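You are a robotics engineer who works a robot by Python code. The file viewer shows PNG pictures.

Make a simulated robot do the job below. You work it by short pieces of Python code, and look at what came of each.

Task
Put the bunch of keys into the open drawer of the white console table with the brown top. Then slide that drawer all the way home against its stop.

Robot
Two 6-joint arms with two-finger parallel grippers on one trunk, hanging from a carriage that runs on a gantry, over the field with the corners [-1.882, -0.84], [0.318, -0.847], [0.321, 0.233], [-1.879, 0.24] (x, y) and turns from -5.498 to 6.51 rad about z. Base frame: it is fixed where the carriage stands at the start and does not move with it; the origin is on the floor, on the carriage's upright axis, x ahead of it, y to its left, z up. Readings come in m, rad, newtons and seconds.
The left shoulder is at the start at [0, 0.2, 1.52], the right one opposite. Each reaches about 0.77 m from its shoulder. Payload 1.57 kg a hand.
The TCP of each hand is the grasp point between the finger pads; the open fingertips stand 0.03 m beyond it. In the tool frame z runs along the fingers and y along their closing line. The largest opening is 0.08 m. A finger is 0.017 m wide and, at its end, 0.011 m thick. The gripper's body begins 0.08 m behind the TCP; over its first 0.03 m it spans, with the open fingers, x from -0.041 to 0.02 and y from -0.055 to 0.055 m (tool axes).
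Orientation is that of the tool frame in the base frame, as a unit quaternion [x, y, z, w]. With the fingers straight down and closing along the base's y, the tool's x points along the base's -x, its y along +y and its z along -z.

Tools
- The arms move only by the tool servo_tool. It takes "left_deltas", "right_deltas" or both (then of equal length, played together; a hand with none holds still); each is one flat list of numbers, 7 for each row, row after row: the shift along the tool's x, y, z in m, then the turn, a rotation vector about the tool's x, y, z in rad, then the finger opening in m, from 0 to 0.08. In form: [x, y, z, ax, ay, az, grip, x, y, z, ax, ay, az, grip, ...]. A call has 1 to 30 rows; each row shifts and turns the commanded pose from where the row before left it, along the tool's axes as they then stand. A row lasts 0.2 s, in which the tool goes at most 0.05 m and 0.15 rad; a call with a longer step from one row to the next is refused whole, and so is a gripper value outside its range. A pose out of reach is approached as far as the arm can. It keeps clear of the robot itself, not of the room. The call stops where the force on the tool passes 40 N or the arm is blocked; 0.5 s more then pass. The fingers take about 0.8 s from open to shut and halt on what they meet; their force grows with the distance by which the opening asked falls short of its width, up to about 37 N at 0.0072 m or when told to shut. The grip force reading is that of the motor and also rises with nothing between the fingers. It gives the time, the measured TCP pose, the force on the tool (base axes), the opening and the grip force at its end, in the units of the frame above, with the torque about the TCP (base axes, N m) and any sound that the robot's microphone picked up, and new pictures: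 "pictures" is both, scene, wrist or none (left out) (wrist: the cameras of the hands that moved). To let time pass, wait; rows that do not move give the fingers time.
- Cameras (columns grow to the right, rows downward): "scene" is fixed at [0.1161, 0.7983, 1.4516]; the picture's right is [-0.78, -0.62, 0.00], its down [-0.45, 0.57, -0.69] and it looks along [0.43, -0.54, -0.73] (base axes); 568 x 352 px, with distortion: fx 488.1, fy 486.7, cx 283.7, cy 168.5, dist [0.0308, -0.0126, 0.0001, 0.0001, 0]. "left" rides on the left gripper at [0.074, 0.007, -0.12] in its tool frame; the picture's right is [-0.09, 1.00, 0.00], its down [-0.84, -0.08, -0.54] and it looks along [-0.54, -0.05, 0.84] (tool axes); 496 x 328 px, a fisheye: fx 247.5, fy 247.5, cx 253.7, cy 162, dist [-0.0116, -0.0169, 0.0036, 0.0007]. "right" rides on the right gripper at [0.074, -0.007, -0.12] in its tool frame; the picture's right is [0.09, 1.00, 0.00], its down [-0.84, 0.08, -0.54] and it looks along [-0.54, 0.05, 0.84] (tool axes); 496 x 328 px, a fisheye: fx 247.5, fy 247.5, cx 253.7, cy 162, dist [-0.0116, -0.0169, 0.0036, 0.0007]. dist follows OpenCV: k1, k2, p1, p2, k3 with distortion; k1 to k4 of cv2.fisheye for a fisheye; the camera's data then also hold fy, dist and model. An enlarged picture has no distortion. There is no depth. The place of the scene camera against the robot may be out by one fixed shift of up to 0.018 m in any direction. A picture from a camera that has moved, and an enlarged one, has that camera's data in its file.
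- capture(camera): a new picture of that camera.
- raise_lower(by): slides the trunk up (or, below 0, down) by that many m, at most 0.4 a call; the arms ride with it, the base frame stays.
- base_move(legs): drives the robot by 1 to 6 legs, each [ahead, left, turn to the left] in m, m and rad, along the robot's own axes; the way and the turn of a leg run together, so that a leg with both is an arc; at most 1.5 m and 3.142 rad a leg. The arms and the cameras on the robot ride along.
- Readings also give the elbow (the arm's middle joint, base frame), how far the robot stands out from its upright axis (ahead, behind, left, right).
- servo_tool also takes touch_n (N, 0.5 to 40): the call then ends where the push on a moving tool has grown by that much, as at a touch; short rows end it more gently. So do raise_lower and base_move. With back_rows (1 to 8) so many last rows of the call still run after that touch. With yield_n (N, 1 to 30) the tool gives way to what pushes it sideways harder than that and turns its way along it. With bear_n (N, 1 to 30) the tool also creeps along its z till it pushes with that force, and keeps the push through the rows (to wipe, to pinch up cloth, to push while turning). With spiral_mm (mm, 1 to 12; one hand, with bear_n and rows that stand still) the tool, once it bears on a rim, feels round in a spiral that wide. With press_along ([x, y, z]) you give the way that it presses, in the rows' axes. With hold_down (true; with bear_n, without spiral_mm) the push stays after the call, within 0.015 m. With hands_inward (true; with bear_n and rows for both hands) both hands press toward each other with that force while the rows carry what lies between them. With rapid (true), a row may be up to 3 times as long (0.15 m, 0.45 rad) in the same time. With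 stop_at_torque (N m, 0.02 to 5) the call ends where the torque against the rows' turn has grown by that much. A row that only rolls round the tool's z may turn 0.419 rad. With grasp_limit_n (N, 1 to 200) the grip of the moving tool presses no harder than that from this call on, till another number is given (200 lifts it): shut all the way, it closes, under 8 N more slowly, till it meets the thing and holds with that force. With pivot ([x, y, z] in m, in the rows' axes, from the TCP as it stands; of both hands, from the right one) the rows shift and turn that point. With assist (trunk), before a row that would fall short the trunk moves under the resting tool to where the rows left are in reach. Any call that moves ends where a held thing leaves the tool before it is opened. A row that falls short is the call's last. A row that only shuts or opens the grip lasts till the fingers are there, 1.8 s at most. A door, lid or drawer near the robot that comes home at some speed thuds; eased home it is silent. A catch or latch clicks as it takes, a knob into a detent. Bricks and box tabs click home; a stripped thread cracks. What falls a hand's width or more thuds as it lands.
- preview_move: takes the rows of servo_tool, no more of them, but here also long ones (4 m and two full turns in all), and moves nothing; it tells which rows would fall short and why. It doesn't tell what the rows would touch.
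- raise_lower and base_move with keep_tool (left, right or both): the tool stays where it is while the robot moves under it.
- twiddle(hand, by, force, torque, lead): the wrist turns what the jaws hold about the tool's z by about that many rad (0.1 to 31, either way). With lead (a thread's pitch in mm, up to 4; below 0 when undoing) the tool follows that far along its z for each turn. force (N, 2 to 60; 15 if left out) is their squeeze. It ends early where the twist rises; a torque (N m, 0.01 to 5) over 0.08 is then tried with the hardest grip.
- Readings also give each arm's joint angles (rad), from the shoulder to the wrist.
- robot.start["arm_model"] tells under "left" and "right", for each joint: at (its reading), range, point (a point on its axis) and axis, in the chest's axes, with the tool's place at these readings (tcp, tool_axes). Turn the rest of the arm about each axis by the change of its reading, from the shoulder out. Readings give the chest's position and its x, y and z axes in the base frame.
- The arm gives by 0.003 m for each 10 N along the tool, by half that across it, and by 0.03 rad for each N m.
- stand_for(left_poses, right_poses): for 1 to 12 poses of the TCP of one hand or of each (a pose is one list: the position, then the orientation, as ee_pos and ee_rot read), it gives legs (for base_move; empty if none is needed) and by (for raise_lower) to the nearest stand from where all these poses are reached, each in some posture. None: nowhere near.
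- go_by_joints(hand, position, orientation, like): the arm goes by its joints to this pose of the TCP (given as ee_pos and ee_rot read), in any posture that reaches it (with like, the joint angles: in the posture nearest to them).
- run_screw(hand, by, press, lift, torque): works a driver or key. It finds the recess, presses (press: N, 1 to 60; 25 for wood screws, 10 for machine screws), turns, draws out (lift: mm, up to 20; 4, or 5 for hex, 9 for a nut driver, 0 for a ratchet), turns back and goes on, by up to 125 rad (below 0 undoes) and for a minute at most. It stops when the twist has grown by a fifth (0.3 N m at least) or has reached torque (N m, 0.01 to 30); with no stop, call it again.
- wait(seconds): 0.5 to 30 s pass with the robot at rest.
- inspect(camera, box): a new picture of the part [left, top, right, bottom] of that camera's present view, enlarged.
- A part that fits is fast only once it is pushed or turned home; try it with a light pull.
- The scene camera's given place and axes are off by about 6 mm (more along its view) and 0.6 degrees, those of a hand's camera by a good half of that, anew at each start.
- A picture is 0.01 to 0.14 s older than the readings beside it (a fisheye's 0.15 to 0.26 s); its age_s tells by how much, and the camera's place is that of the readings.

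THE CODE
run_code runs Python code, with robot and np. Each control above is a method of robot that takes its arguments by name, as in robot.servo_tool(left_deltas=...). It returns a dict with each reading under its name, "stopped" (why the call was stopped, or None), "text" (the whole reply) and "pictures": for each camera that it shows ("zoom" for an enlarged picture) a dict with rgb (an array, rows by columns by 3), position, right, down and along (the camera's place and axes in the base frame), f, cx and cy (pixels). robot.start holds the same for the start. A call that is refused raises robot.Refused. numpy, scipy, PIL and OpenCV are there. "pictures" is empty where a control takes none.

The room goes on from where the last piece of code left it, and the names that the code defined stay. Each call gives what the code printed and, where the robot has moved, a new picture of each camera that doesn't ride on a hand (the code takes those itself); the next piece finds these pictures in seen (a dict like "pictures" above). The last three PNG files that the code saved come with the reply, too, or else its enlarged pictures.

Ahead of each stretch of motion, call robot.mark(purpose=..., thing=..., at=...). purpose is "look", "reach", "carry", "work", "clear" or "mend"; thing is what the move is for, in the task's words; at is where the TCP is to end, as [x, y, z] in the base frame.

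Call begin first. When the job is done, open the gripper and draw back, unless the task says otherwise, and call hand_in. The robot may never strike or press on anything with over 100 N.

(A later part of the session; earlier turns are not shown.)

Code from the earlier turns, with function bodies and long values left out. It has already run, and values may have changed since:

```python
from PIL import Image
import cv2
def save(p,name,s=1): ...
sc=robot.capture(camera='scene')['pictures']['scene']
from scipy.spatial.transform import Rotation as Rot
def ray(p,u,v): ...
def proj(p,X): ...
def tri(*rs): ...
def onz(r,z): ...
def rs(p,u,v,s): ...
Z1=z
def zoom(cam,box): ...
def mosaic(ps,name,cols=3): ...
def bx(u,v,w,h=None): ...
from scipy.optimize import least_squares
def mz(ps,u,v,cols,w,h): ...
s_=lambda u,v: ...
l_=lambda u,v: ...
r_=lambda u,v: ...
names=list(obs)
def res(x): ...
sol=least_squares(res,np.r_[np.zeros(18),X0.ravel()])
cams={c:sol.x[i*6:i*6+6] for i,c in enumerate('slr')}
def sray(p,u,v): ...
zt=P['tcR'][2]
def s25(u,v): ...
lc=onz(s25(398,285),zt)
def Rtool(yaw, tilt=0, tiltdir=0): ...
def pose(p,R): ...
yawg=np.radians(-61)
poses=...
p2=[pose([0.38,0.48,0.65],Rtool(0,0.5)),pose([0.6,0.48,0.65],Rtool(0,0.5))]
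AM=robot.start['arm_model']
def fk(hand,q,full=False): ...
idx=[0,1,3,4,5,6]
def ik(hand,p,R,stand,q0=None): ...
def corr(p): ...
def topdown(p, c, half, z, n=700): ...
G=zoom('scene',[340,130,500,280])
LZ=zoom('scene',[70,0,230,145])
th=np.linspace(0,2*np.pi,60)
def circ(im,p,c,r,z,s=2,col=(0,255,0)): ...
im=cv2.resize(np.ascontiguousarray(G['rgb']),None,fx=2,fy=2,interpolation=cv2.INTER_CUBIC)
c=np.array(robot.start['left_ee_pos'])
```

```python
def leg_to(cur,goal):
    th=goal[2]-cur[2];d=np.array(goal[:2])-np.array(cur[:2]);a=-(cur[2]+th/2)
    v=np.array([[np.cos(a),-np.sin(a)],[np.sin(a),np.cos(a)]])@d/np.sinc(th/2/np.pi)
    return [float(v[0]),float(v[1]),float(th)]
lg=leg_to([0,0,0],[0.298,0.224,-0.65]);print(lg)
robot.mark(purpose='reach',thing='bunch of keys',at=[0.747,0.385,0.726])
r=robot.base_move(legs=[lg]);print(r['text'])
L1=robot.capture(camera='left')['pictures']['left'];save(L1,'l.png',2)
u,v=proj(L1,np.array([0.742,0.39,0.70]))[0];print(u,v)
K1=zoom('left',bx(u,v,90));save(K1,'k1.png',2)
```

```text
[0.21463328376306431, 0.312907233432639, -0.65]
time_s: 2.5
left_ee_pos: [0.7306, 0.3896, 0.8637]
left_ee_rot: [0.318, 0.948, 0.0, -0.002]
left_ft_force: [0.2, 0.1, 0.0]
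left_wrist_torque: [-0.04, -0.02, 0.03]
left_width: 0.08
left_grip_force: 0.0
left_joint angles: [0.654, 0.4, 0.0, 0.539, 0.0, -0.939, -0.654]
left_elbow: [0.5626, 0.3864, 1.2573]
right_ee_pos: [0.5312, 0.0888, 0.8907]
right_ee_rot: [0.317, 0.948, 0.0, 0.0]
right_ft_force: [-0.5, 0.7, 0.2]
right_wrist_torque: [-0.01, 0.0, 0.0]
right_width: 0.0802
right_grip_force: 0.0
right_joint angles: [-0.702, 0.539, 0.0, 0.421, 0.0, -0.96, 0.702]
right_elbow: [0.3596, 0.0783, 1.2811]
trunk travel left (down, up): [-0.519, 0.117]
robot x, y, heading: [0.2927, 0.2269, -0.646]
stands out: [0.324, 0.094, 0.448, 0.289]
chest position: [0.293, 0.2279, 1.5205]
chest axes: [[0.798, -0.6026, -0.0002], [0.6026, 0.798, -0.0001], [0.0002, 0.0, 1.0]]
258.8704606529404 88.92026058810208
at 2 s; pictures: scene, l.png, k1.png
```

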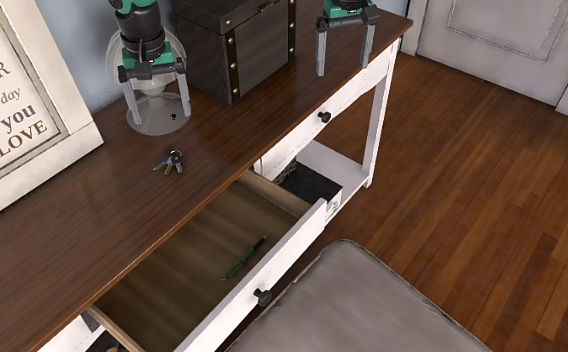

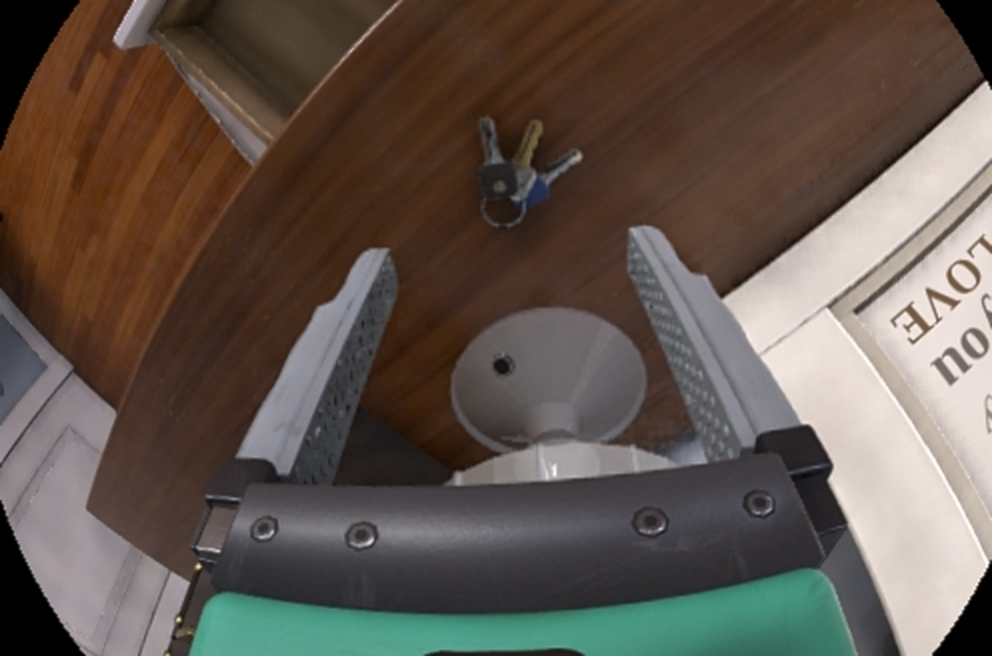

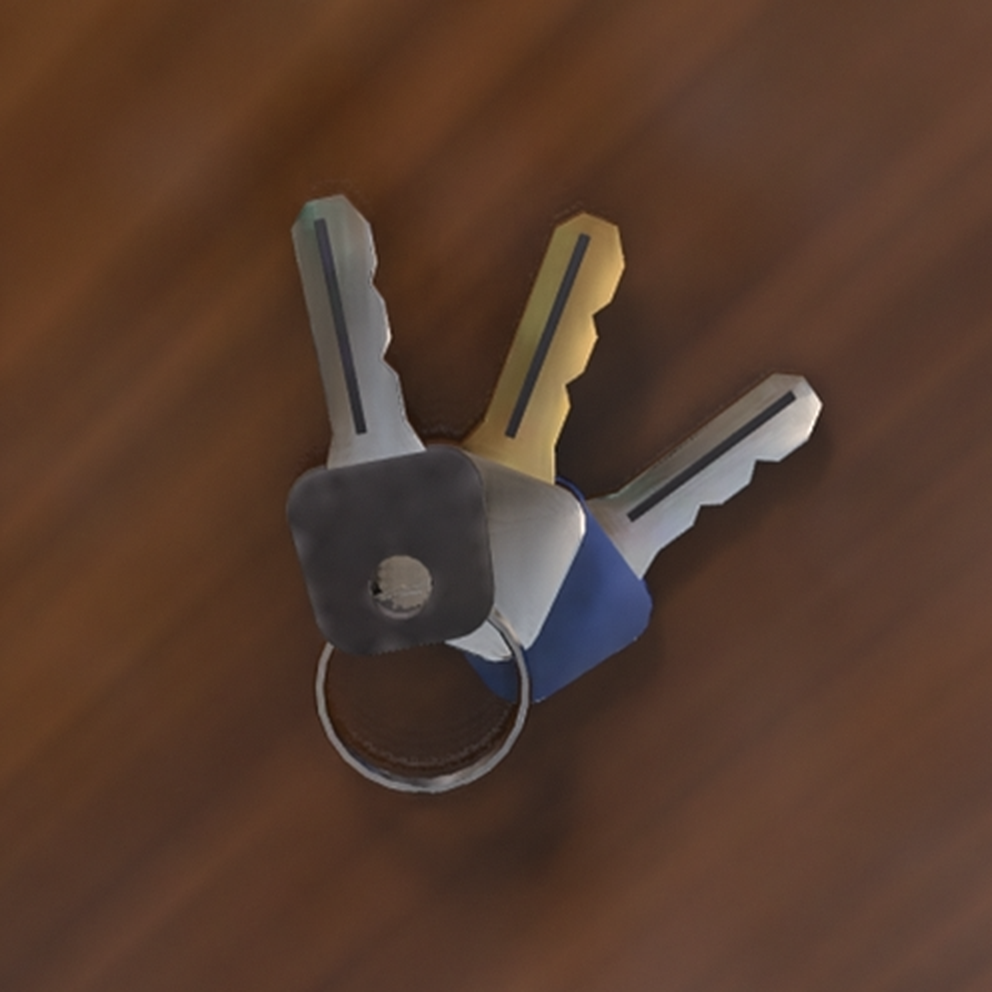

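```python
def cray(c,r):
    return r[0]+cams[c][:3],Rot.from_rotvec(cams[c][3:]).apply(r[1])
feat={'sil_out':((361,245),(320,220)),'sil_in':((345,190),(362,433)),'gold_out':((259,259),(584,235)),'gold_in':((287,200),(511,437)),'blue_out':((172,229),(793,395)),'blue_in':((238,187),(630,518))}
for k,(a,b) in feat.items(): print(k,tri(sray(Z1,*a),rs(K1,*b,2)))
Image.fromarray(topdown(K1,[0.74,0.39],0.05,zt+.005)).save('td.png')
F=zoom('left',[165,40,345,220])
im=cv2.resize(np.ascontiguousarray(F['rgb']),None,fx=2,fy=2,interpolation=cv2.INTER_CUBIC)
p=np.array(r['left_ee_pos']);Rr=Rot.from_quat(r['left_ee_rot'])
def drawtips(im,cam,p,Rr,w,s=2):
    for sg in(1,-1):
        pts=p+Rr.apply([[.0085,sg*w/2,.03],[-.0085,sg*w/2,.03],[-.0085,sg*(w/2+.011),.03],[.0085,sg*(w/2+.011),.03]])
        cv2.polylines(im,[(proj(cam,pts)*s).astype(np.int32)],True,(255,255,0),1)
drawtips(im,F,p,Rr,.08);Image.fromarray(im).save('f.png')
F2=zoom('scene',[100,90,230,185]);im=cv2.resize(np.ascontiguousarray(F2['rgb']),None,fx=2,fy=2,interpolation=cv2.INTER_CUBIC)
drawtips(im,corr(F2),p,Rr,.08);Image.fromarray(im).save('f2.png')
```

```text
sil_out (array([0.7032, 0.4007, 0.7089]), [0.0006, 0.0006])
sil_in (array([0.722 , 0.389 , 0.7094]), [0.0005, 0.0005])
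gold_out (array([0.7238, 0.4204, 0.7061]), [0.0008, 0.0008])
gold_in (array([0.734 , 0.4006, 0.7071]), [0.0006, 0.0006])
blue_out (array([0.7526, 0.4269, 0.7048]), [0.0011, 0.0011])
blue_in (array([0.7504, 0.4045, 0.705 ]), [0.0007, 0.0007])
at 2 s; pictures: td.png, f.png, f2.png
```

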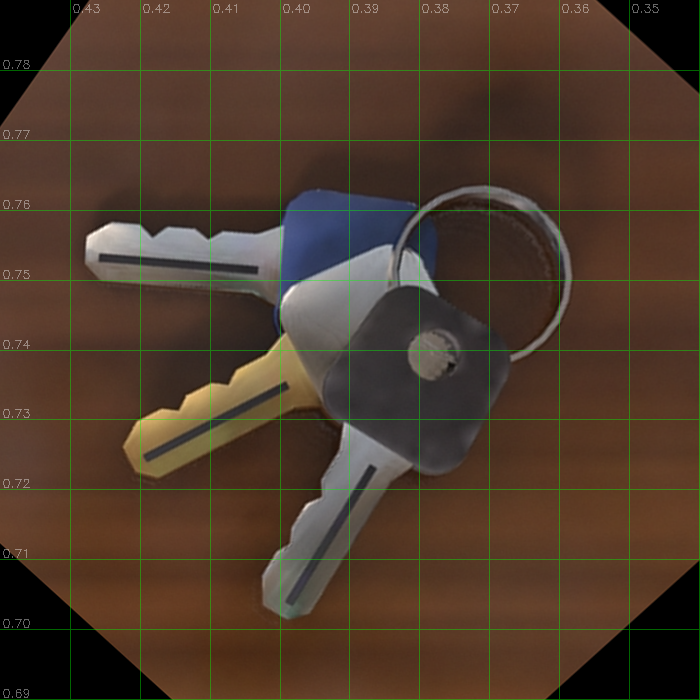

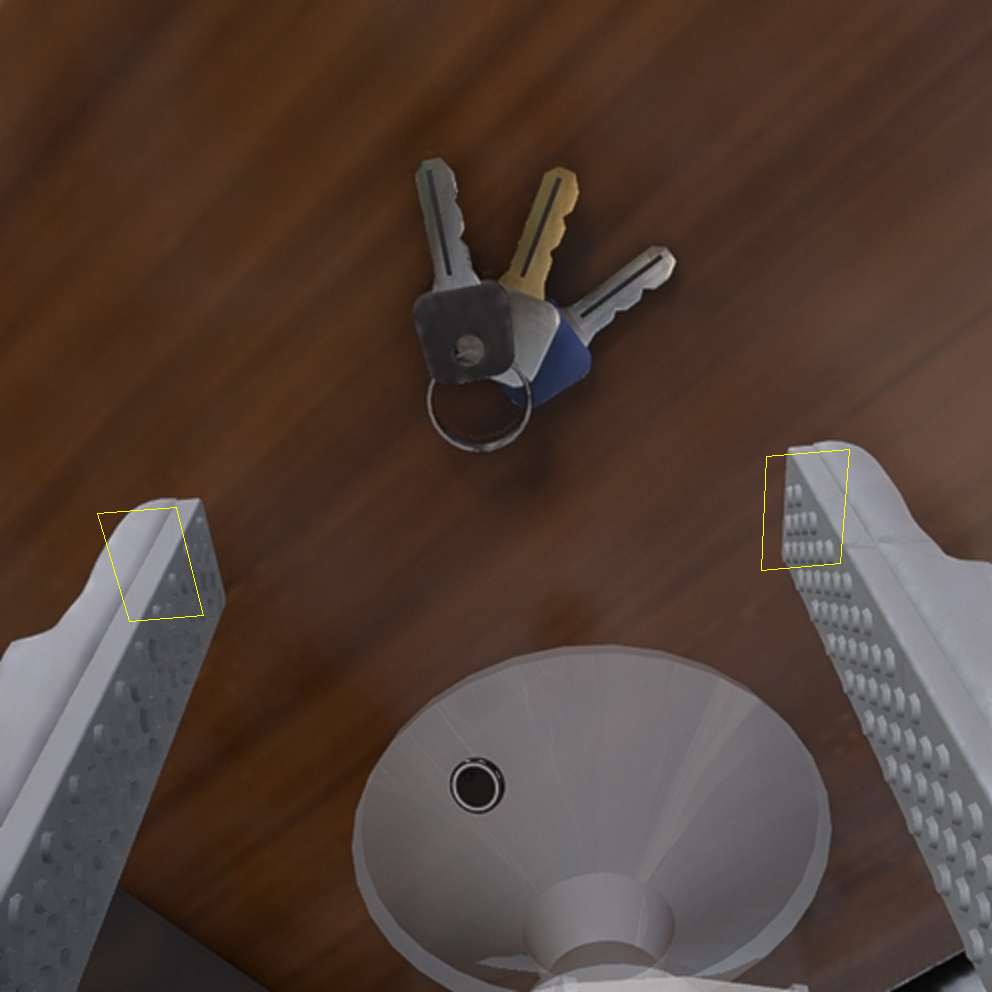

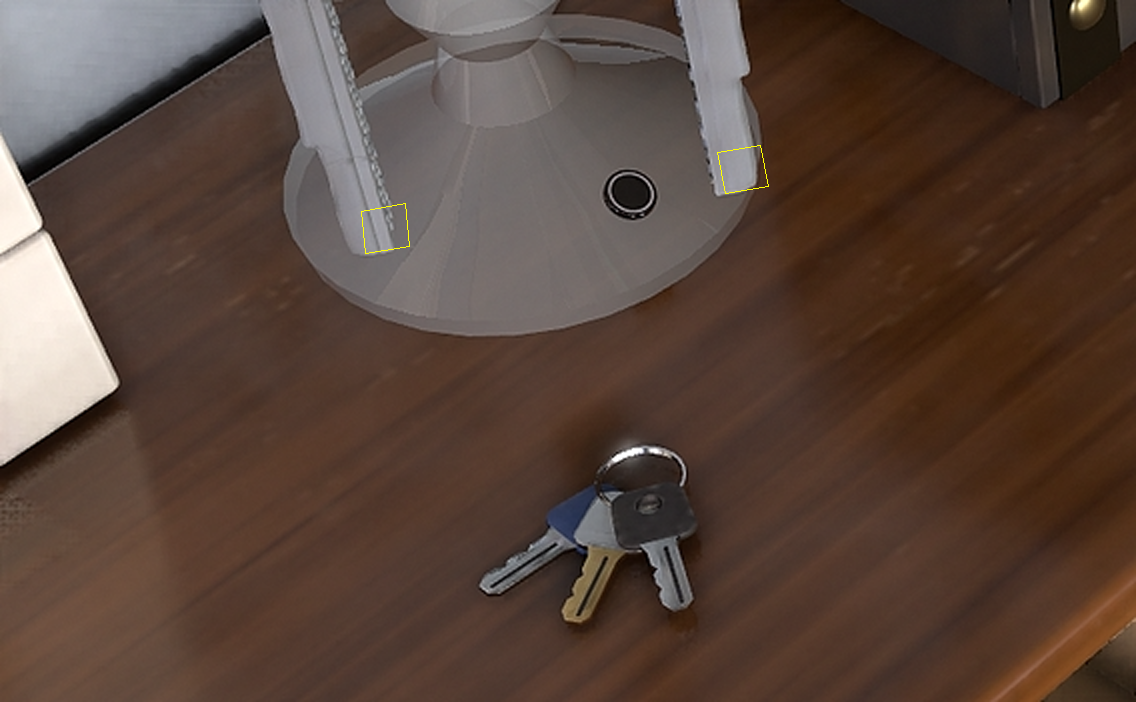

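```python
from scipy.spatial.transform import Slerp
def rows_path(p0,R0,w0,wps,step=0.03,astep=0.12):
    out=[];p=np.array(p0,float);R=R0;w=w0
    for wp in wps:
        p1,R1,w1=np.array(wp[0],float),wp[1],wp[2]
        rv=(R.inv()*R1).as_rotvec()
        n=wp[3] if len(wp)>3 else max(1,int(np.ceil(max(np.linalg.norm(p1-p)/step,np.linalg.norm(rv)/astep))))
        dp=(p1-p)/n
        for i in range(n):
            out+=list(R.inv().apply(dp))+list(rv/n)+[w+(w1-w)*(i+1)/n]
            R=R*Rot.from_rotvec(rv/n)
        p=p1;w=w1
    return [float(x) for x in out]
def cur(r): return np.array(r['left_ee_pos']),Rot.from_quat(r['left_ee_rot'])
gp=np.array([0.7414,0.3825]);Rg=Rtool(np.radians(-61))
rows=rows_path(*cur(r),0.08,[([*gp,0.752],Rg,0.064,8)])
print(robot.preview_move(left_deltas=rows)['text'])
```

```text
left hand would fall short: row 1, 2, 3, 4, 5, 6, 7, 8 (row 1: the arm is stretched; short by 0.007 m and 0.017 rad; no clear posture reaches the last pose from here; with assist the robot looks for a place from which the rows are in reach)
at 2 s; pictures: scene
```

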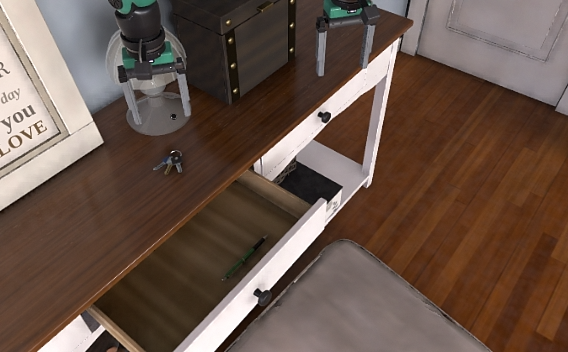

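```python
def stand(r):
    c=r['chest position'];a=np.array(r['chest axes']);return (c[0],c[1],np.arctan2(a[0][1],a[0][0]),c[2])
st=stand(r);print(st)
for zz in np.arange(0.852,0.884,0.004):
    q,e,mg=ik('left',[*gp,zz],Rg,st)
    rows=rows_path(*cur(r),0.08,[([*gp,zz],Rg,0.064,4)])
    print(round(zz,3),q,round(e,4),round(mg,3),robot.preview_move(left_deltas=rows)['text'][:150])
```

```text
(0.293, 0.2279, np.float64(-0.6467812282346797), 1.5205)
0.852 [ 0.6326  0.52    0.      0.2508  0.     -0.7493 -1.0504] 0.008 0.211 left hand would fall short: row 3, 4 (row 3: the arm is stretched; short by 0.006 m and 0.105 rad; no clear posture reaches the last pose from here; w
0.856 [ 0.6326  0.5267  0.      0.2508  0.     -0.7632 -1.0504] 0.0053 0.197 left hand would fall short: row 3 (row 3: the arm is stretched; short by 0.004 m and 0.052 rad; no clear posture reaches the last pose from here; with
0.86 [ 0.6326  0.5335  0.      0.2508  0.     -0.7772 -1.0504] 0.0026 0.183 left hand would fall short: row 4 (row 4: the arm is stretched; short by 0.003 m and 0.052 rad; no clear posture reaches the last pose from here; with
0.864 [ 0.6326  0.525   0.      0.2858  0.     -0.8108 -1.0504] 0.0 0.149 every row is in reach
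0.868 [ 0.6326  0.448   0.      0.472   0.     -0.92   -1.0504] 0.0 0.04 every row is in reach
0.872 [ 0.6326  0.4264  0.      0.5323 -0.     -0.9599 -1.0504] 0.001 0.0 every row is in reach
0.876 [ 0.6326  0.4398  0.      0.5142 -0.     -0.9599 -1.0504] 0.0043 0.0 left hand would fall short: row 3 (row 3: joint 5 at its end (1 is at the shoulder); short by 0.004 m and 0.052 rad; no clear posture reaches the last
0.88 [ 0.6326  0.4551  0.      0.493  -0.     -0.9599 -1.0504] 0.0076 0.0 left hand would fall short: row 2, 4 (row 2: joint 5 at its end (1 is at the shoulder); short by 0.004 m and 0.052 rad; no clear posture reaches the l
0.884 [ 0.6326  0.4728  0.      0.468  -0.     -0.9599 -1.0504] 0.0107 0.0 left hand would fall short: row 2, 3, 4 (row 2: joint 5 at its end (1 is at the shoulder); short by 0.007 m and 0.105 rad; no clear posture reaches th
at 2 s; pictures: scene
```

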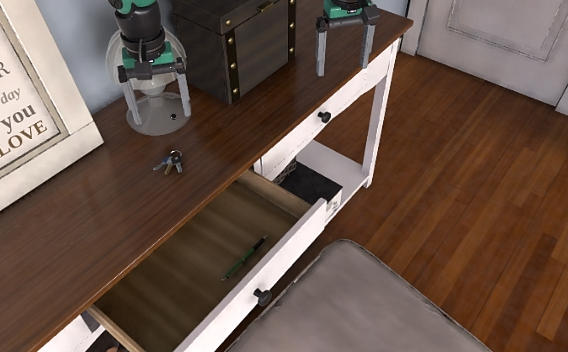

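```python
robot.mark(purpose='reach',thing='bunch of keys',at=[0.7414,0.3825,0.732])
def brief(r):
    print({k:r[k] for k in('stopped','time_s','left_ee_pos','left_ee_rot','left_ft_force','left_width','left_grip_force','left_joint angles','right_ee_pos','chest position')})
r=robot.servo_tool(left_deltas=rows_path(*cur(r),0.08,[([*gp,0.8675],Rg,0.064,4)]));brief(r)
r=robot.raise_lower(by=float(0.752-r['left_ee_pos'][2]));brief(r)
F=zoom('left',[165,40,345,220]);im=cv2.resize(np.ascontiguousarray(F['rgb']),None,fx=2,fy=2,interpolation=cv2.INTER_CUBIC)
p,Rr=cur(r);drawtips(im,F,p,Rr,r['left_width']);drawtips(im,F,p*[1,1,0]+[0,0,.732],Rr,r['left_width']);Image.fromarray(im).save('f.png')
F2=zoom('scene',[120,115,220,185]);im=cv2.resize(np.ascontiguousarray(F2['rgb']),None,fx=2,fy=2,interpolation=cv2.INTER_CUBIC)
drawtips(im,corr(F2),p,Rr,r['left_width']);Image.fromarray(im).save('f2.png')
```

```text
{'stopped': None, 'time_s': 4.2, 'left_ee_pos': [0.7438, 0.3809, 0.8667], 'left_ee_rot': [0.509, 0.861, 0.001, 0.0], 'left_ft_force': [0.6, 0.2, 1.1], 'left_width': 0.0642, 'left_grip_force': 0.1, 'left_joint angles': [0.63, 0.473, 0.0, 0.419, 0.0, -0.892, -1.049], 'right_ee_pos': [0.531, 0.0887, 0.8907], 'chest position': [0.2935, 0.2281, 1.5205]}
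{'stopped': None, 'time_s': 6.2, 'left_ee_pos': [0.7445, 0.3814, 0.7523], 'left_ee_rot': [0.508, 0.861, 0.0, 0.001], 'left_ft_force': [0.2, 0.7, 0.2], 'left_width': 0.0642, 'left_grip_force': 0.1, 'left_joint angles': [0.63, 0.461, 0.0, 0.445, 0.0, -0.908, -1.049], 'right_ee_pos': [0.53, 0.0892, 0.7746], 'chest position': [0.2952, 0.228, 1.4039]}
at 6 s; pictures: scene, f.png, f2.png
```

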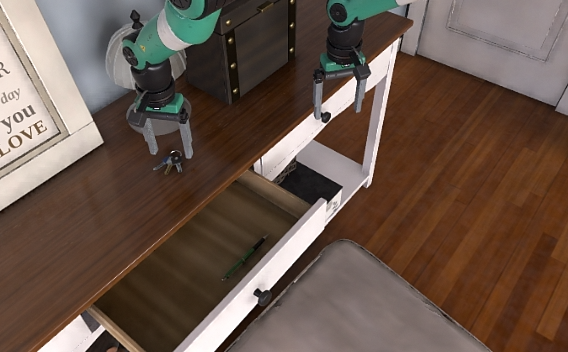

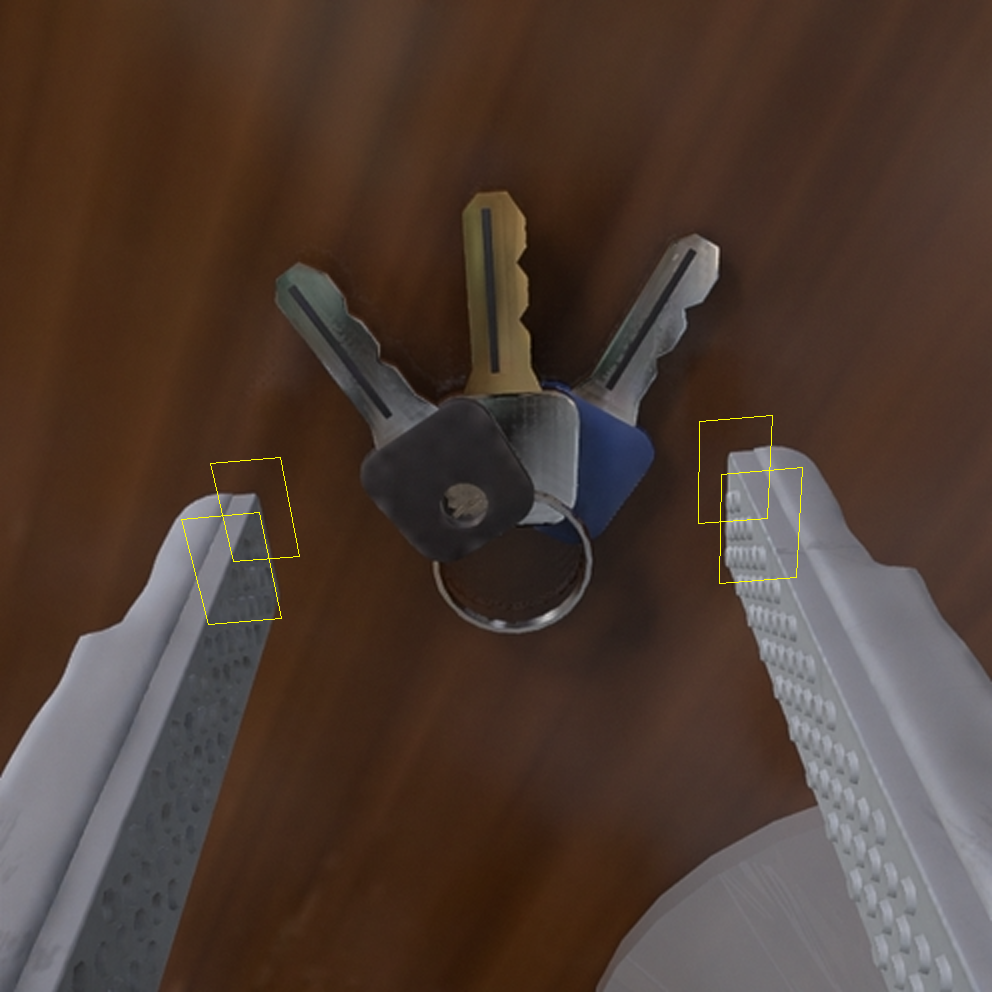

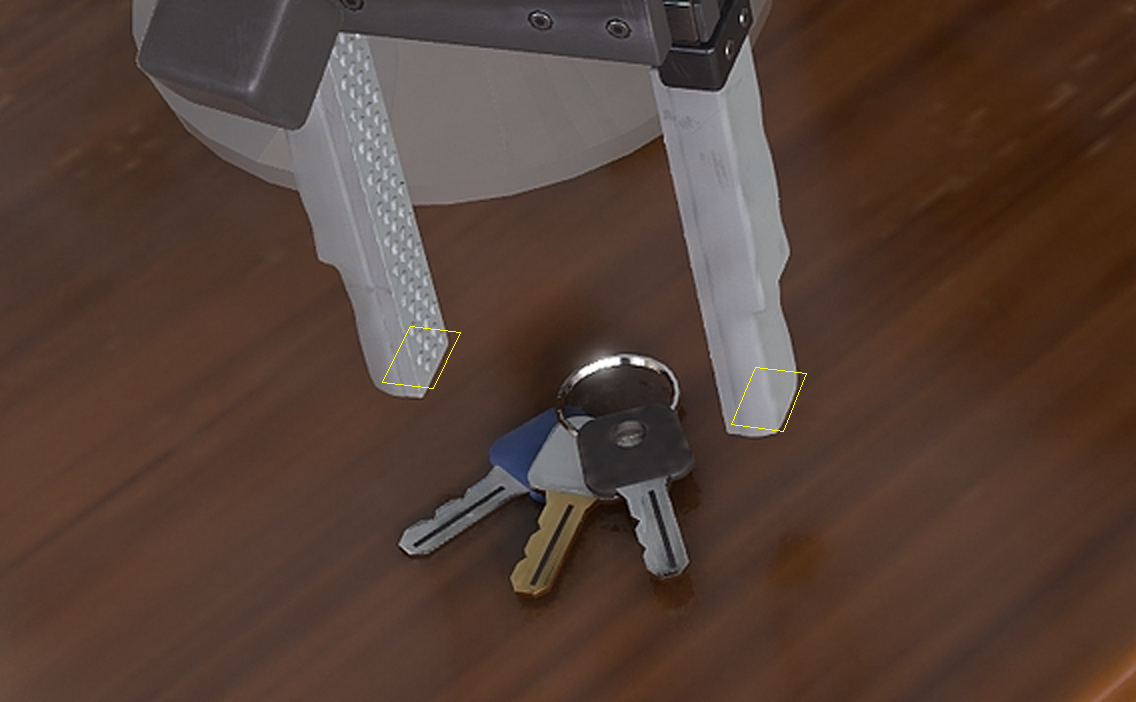

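```python
feat2={'sil_out':(292,288),'sil_in':(389,416),'gold_out':(486,209),'gold_in':(495,373),'blue_out':(693,251),'blue_in':(610,387)}
for k,(a,b) in feat.items(): print(k,tri(sray(Z1,*a),rs(K1,*b,2),rs(F,*feat2[k],2)))
r=robot.raise_lower(by=-0.026,touch_n=3);brief(r)
F=zoom('left',[165,40,345,220]);save(F,'f.png',2)
F2=zoom('scene',[120,115,220,185]);save(F2,'f2.png',2)
```

```text
sil_out (array([0.7047, 0.3999, 0.7069]), [0.0004, 0.0015, 0.0012])
sil_in (array([0.7236, 0.3883, 0.7074]), [0.0003, 0.0014, 0.0012])
gold_out (array([0.7253, 0.4198, 0.7043]), [0.0006, 0.0017, 0.0012])
gold_in (array([0.7355, 0.3999, 0.7053]), [0.0003, 0.0014, 0.0012])
blue_out (array([0.7539, 0.4264, 0.7034]), [0.0009, 0.0017, 0.0012])
blue_in (array([0.752 , 0.404 , 0.7033]), [0.0003, 0.0015, 0.0013])
{'stopped': 'the force on the tool changed by as much as was asked; the commanded pose is now the measured one', 'time_s': 8.4, 'left_ee_pos': [0.744, 0.3829, 0.73], 'left_ee_rot': [0.508, 0.861, 0.001, 0.001], 'left_ft_force': [-0.2, -0.4, 0.0], 'left_width': 0.0642, 'left_grip_force': 0.0, 'left_joint angles': [0.632, 0.459, 0.0, 0.449, 0.0, -0.908, -1.051], 'right_ee_pos': [0.5309, 0.0886, 0.7529], 'chest position': [0.2942, 0.2279, 1.3836]}
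at 8 s; pictures: scene, f.png, f2.png
```

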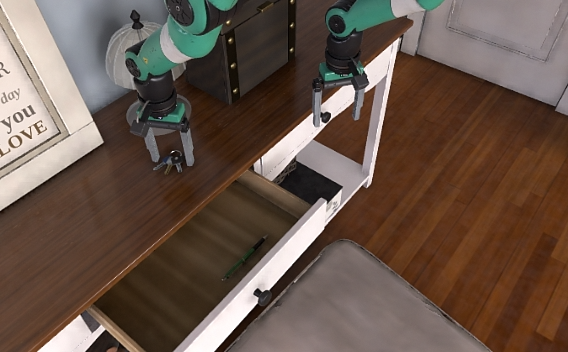

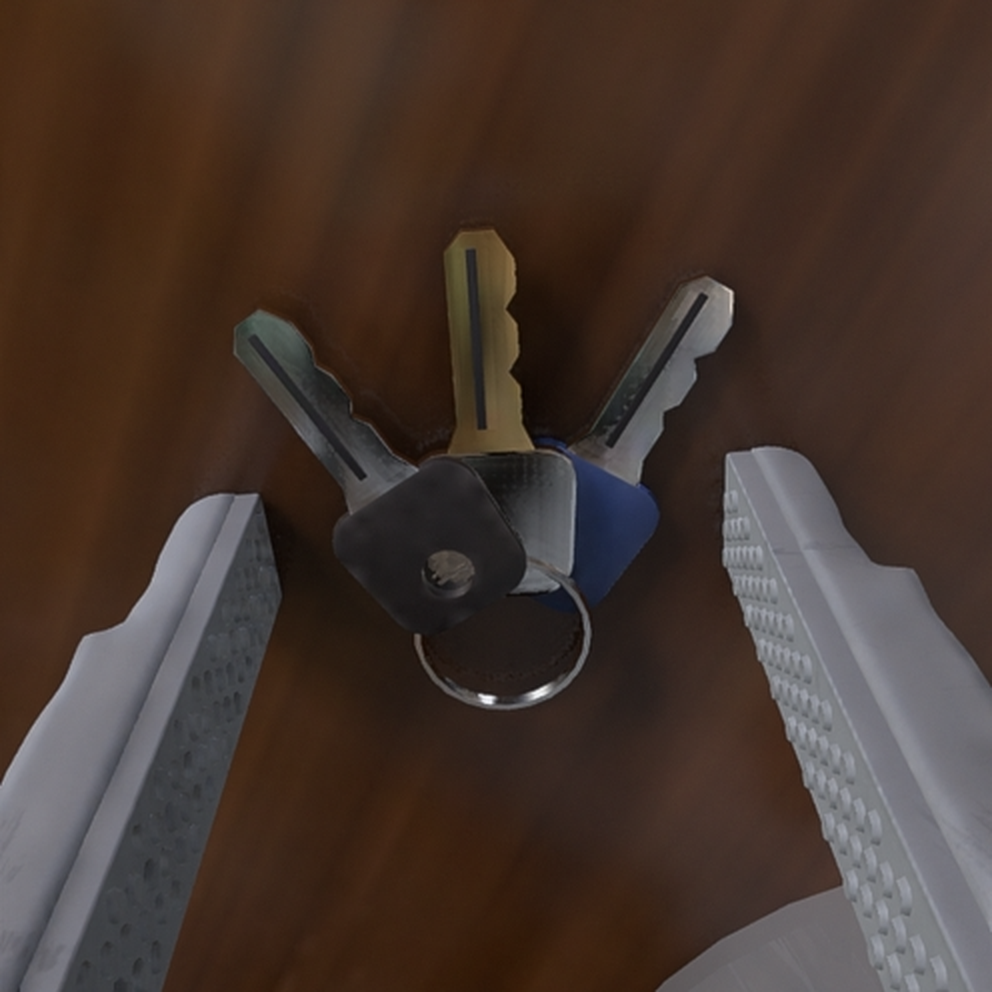

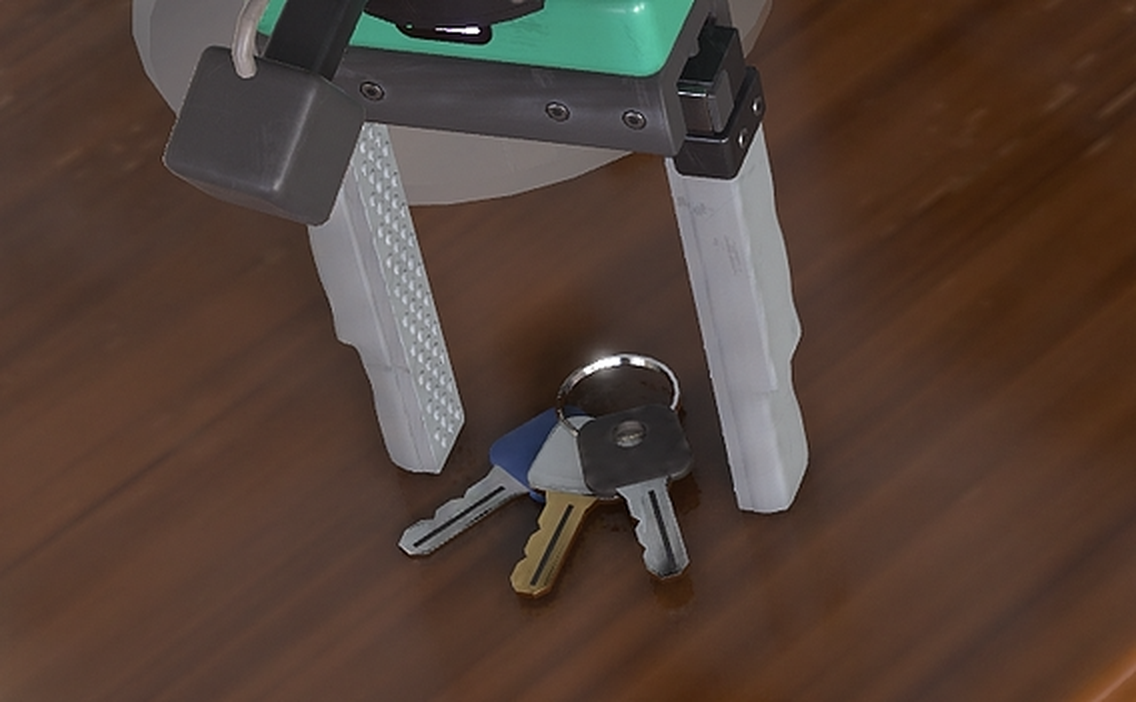

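```python
r=robot.servo_tool(left_deltas=[0,0,0,0,0,0,0.0],grasp_limit_n=15);brief(r)
F=zoom('left',[165,40,345,220]);save(F,'f.png',2)
F2=zoom('scene',[120,115,220,185]);save(F2,'f2.png',2)
```

```text
{'stopped': None, 'time_s': 9.8, 'left_ee_pos': [0.7439, 0.3829, 0.7301], 'left_ee_rot': [0.508, 0.861, 0.0, 0.001], 'left_ft_force': [0.1, -0.4, 0.5], 'left_width': 0.0499, 'left_grip_force': 13.1, 'left_joint angles': [0.634, 0.463, 0.0, 0.443, 0.0, -0.906, -1.051], 'right_ee_pos': [0.5294, 0.0875, 0.7533], 'chest position': [0.294, 0.2279, 1.3837]}
at 10 s; pictures: scene, f.png, f2.png
```

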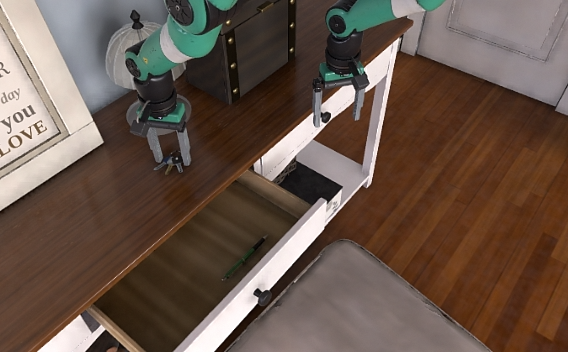

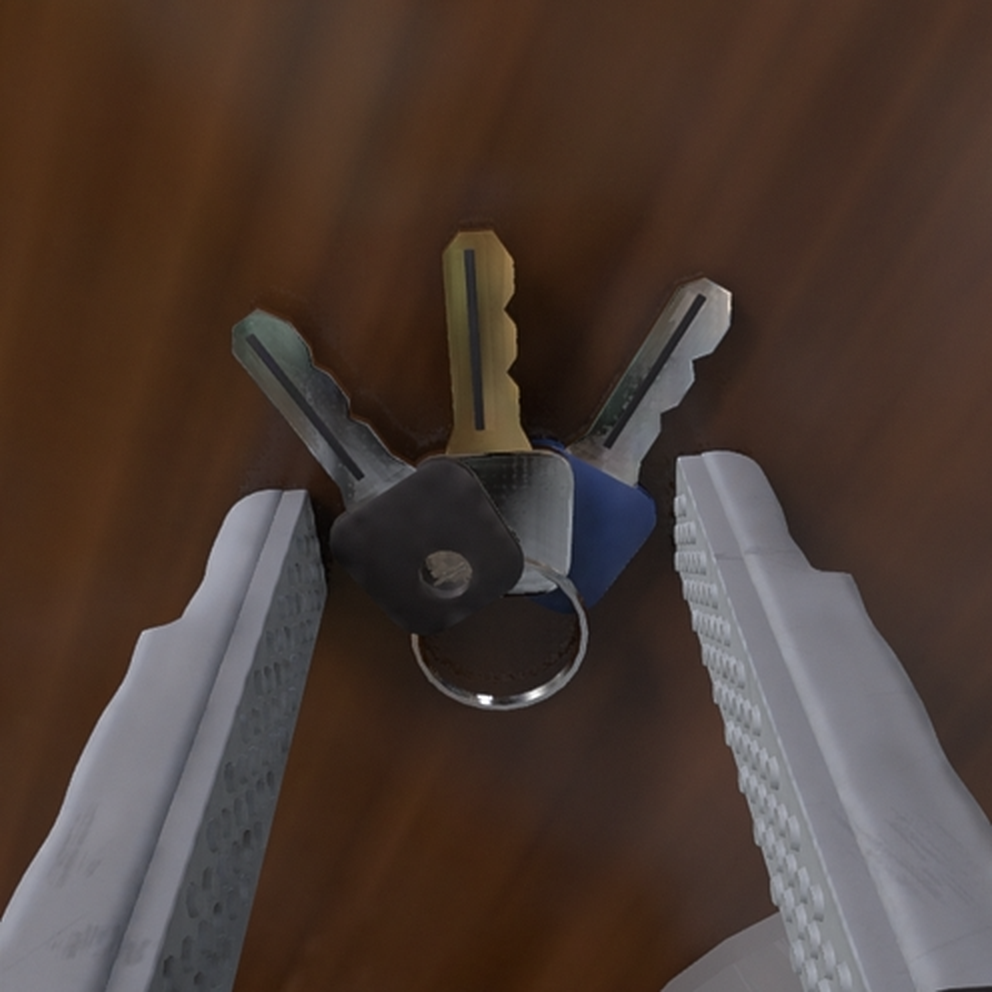

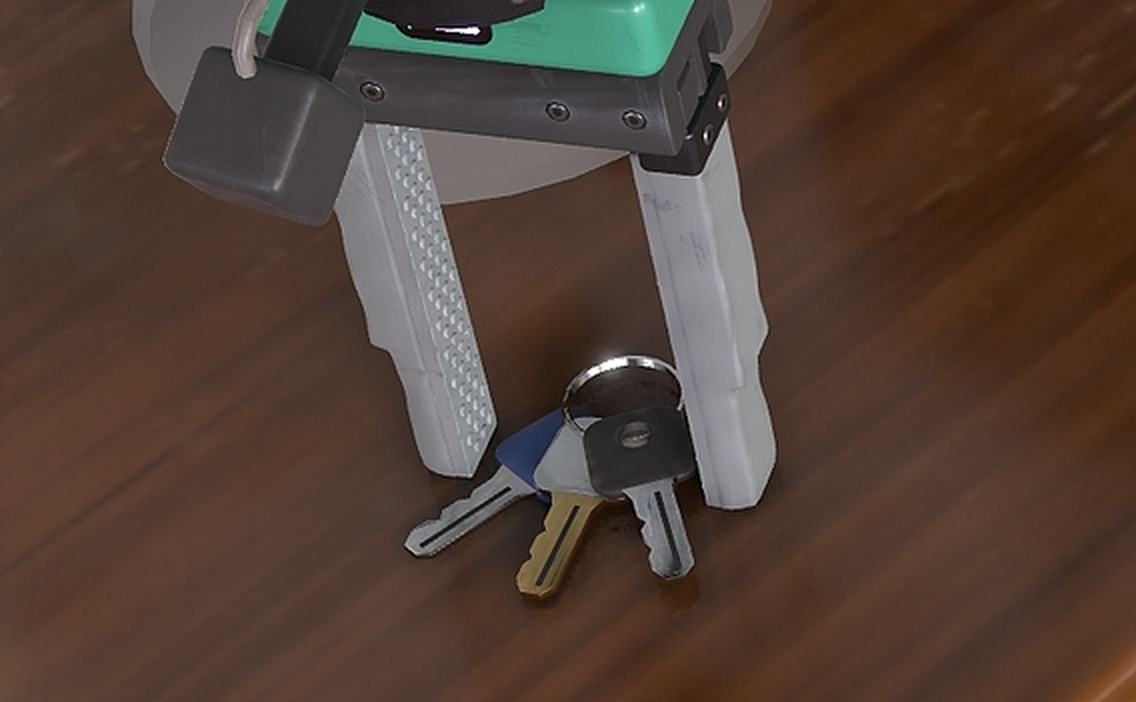

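```python
robot.mark(purpose='carry',thing='bunch of keys',at=[0.54,0.56,0.63])
r=robot.raise_lower(by=0.05);brief(r)
F=zoom('left',[165,40,345,220]);save(F,'f.png',2)
F2=zoom('scene',[110,100,220,185]);save(F2,'f2.png',2)
```

```text
{'stopped': None, 'time_s': 11.2, 'left_ee_pos': [0.7422, 0.382, 0.7795], 'left_ee_rot': [0.508, 0.861, 0.0, 0.001], 'left_ft_force': [0.5, 0.4, -0.4], 'left_width': 0.0499, 'left_grip_force': 13.5, 'left_joint angles': [0.634, 0.459, 0.0, 0.449, 0.0, -0.908, -1.051], 'right_ee_pos': [0.5306, 0.0884, 0.8022], 'chest position': [0.2943, 0.2276, 1.4331]}
at 11 s; pictures: scene, f.png, f2.png
```

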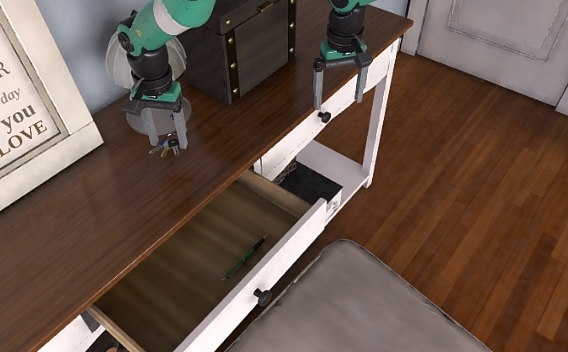

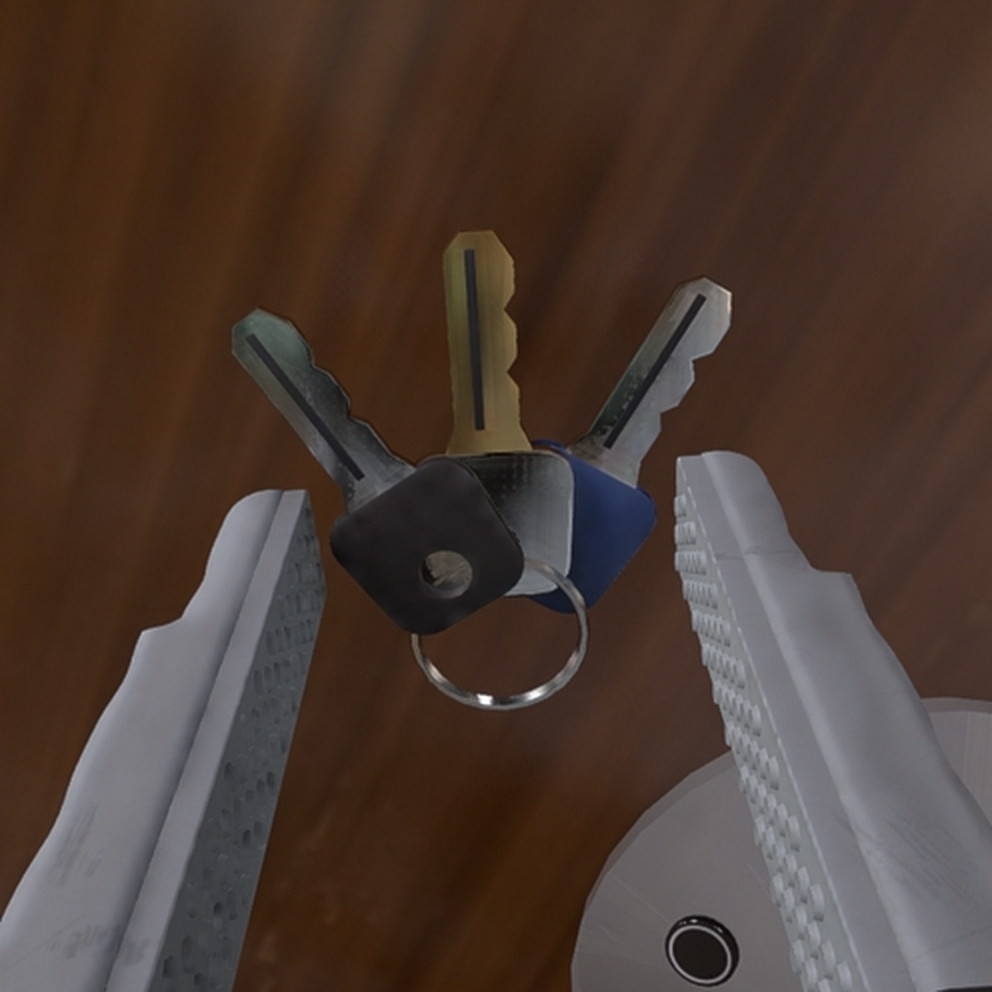

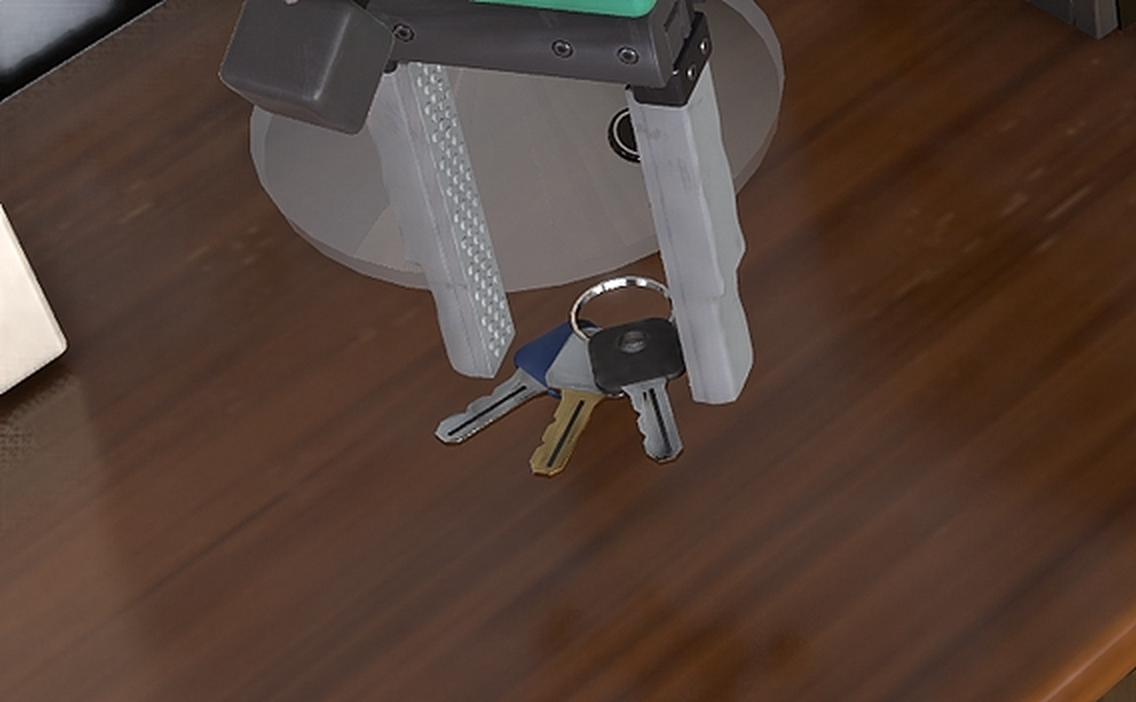

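```python
extra=[(np.array([0.7253,0.4198,0.7043])-[0.001,0.002,-0.001],ray(Z1,259,259))]
def res2(x):
    R=list(res(x));P=dict(zip(names,x[18:].reshape(-1,3)))
    R+=[(P['tcR'][2]-0.699)/.001]
    for X,(o,d) in extra:
        v=X-(o+x[:3]);R+=list(np.cross(v/np.linalg.norm(v),Rot.from_rotvec(x[3:6]).apply(d))/0.0015)
    return np.array(R)
sol2=least_squares(res2,sol.x);P=dict(zip(names,sol2.x[18:].reshape(-1,3)));cams={c:sol2.x[i*6:i*6+6] for i,c in enumerate('slr')}
print(sol2.cost)
for k in P:print(k,P[k])
print('edge',onz(s25(620,405),.7),onz(s25(210,765),.7),'left wall top',onz(s25(235,768),.665),onz(s25(360,878),.665))
d=np.radians
def test(st,wps,q0,verbose=True):
    q=q0;worst=0;mm=9;trav=0
    for a,b in zip(wps[:-1],wps[1:]):
        sl=Slerp([0,1],Rot.concatenate([a[1],b[1]]))
        for t in (0.25,.5,.75,1):
            p=np.array(a[0])*(1-t)+np.array(b[0])*t
            q2,e,mg=ik('left',p,sl(t),st,q);trav+=np.abs(q2-q).sum();q=q2;worst=max(worst,e);mm=min(mm,mg)
            if verbose and t in(.5,1):print('  ',p,q,round(e,4),round(mg,3))
    return round(worst,4),round(mm,3),round(trav,2)
for bxp,h in((0.10,-0.5),(0.13,-0.5),(0.15,-0.45)):
    sh=np.array([bxp-0.2*np.sin(h),0.225+0.2*np.cos(h)])
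    pl=np.array([0.53,0.56]);print('stand',bxp,h,'shoulder',sh,'radius',np.linalg.norm(pl-sh),'right hand',np.array([bxp,.225])+Rot.from_euler('z',h).apply([.273,.033,0])[:2])
    for cz in(1.25,1.26,1.27,1.28,1.29):
        print('   ',cz,ik('left',[*pl,0.63],Rtool(d(-30)),(bxp,.225,h,cz)))
```

```text
8.596294509594694
tcR [ 0.6162 -0.4382  0.6988]
tcL [0.6215 0.9156 0.6985]
dTR [0.439  0.2555 0.678 ]
dBR [0.4384 0.2554 0.5809]
dTL [0.44   0.7025 0.6779]
dBL [0.4394 0.703  0.5814]
knob [0.4131 0.4797 0.6276]
knob2 [ 0.6105 -0.0026  0.6272]
pentip [0.5149 0.3482 0.6004]
penend [0.5145 0.4896 0.6014]
fingertip [0.2534 0.4431 0.8328]
edge [0.6197 0.2873 0.7   ] [0.6147 0.7001 0.7   ] left wall top [0.6229 0.6863 0.665 ] [0.4965 0.6846 0.665 ]
stand 0.1 -0.5 shoulder [0.1959 0.4005] radius 0.3702266117755005 right hand [0.3554 0.1231]
    1.25 (array([ 0.9461,  0.6027,  0.    ,  0.3442,  0.    , -0.9469, -0.9696]), np.float64(1.7302901750160377e-13), np.float64(0.012984101719141883))
    1.26 (array([ 0.9461,  0.6263,  0.    ,  0.2508,  0.    , -0.861 , -0.9696]), np.float64(0.005402146256027004), np.float64(0.09895188935370802))
    1.27 (array([ 0.9461,  0.6088,  0.    ,  0.2508,  0.    , -0.8264, -0.9696]), np.float64(0.011443929315511596), np.float64(0.13348152469471697))
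    1.28 (array([ 0.9461,  0.5917,  0.    ,  0.2508,  0.    , -0.7928, -0.9696]), np.float64(0.017664296373386585), np.float64(0.16714392851078452))
    1.29 (array([ 0.9461,  0.5752,  0.    ,  0.2508,  0.    , -0.7602, -0.9696]), np.float64(0.02406134941460091), np.float64(0.19973074200428698))
stand 0.13 -0.5 shoulder [0.2259 0.4005] radius 0.3433960549132992 right hand [0.3854 0.1231]
    1.25 (array([ 0.9837,  0.5759,  0.    ,  0.3455, -0.    , -0.9599, -1.0073]), np.float64(0.014368226904490395), np.float64(1.1102230246251565e-16))
    1.26 (array([ 0.9837,  0.5244,  0.    ,  0.4194, -0.    , -0.9599, -1.0073]), np.float64(0.007458682142925668), np.float64(1.1102230246251565e-16))
    1.27 (array([ 0.9837,  0.4843,  0.    ,  0.4738, -0.    , -0.9581, -1.0073]), np.float64(3.5848870338893326e-06), np.float64(0.0018165750831151684))
    1.28 (array([ 0.9837,  0.5669,  0.    ,  0.2508,  0.    , -0.8074, -1.0073]), np.float64(0.003618035494409113), np.float64(0.15252598612183377))
    1.29 (array([ 0.9837,  0.5498,  0.    ,  0.2508,  0.    , -0.7727, -1.0073]), np.float64(0.010109527922546952), np.float64(0.1872331063546634))
stand 0.15 -0.45 shoulder [0.237  0.4051] radius 0.33143676184128146 right hand [0.4102 0.136 ]
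    1.25 (array([ 0.9371,  0.5697,  0.    ,  0.3333, -0.    , -0.9599, -1.0107]), np.float64(0.020713084577316344), np.float64(1.1102230246251565e-16))
    1.26 (array([ 0.9371,  0.5108,  0.    ,  0.4192, -0.    , -0.9599, -1.0107]), np.float64(0.013788325521136409), np.float64(9.992007221626409e-16))
    1.27 (array([ 0.9371,  0.4636,  0.    ,  0.4864, -0.    , -0.9599, -1.0107]), np.float64(0.006129932621815193), np.float64(1.1102230246251565e-16))
    1.28 (array([ 0.9371,  0.4597,  0.    ,  0.4639,  0.    , -0.9236, -1.0107]), np.float64(5.225952468838747e-09), np.float64(0.03631718684895813))
    1.29 (array([ 0.9371,  0.538 ,  0.    ,  0.2508,  0.    , -0.7776, -1.0107]), np.float64(0.0040519279089024085), np.float64(0.18234573279450794))
at 11 s; pictures: none, as the robot has not moved
```

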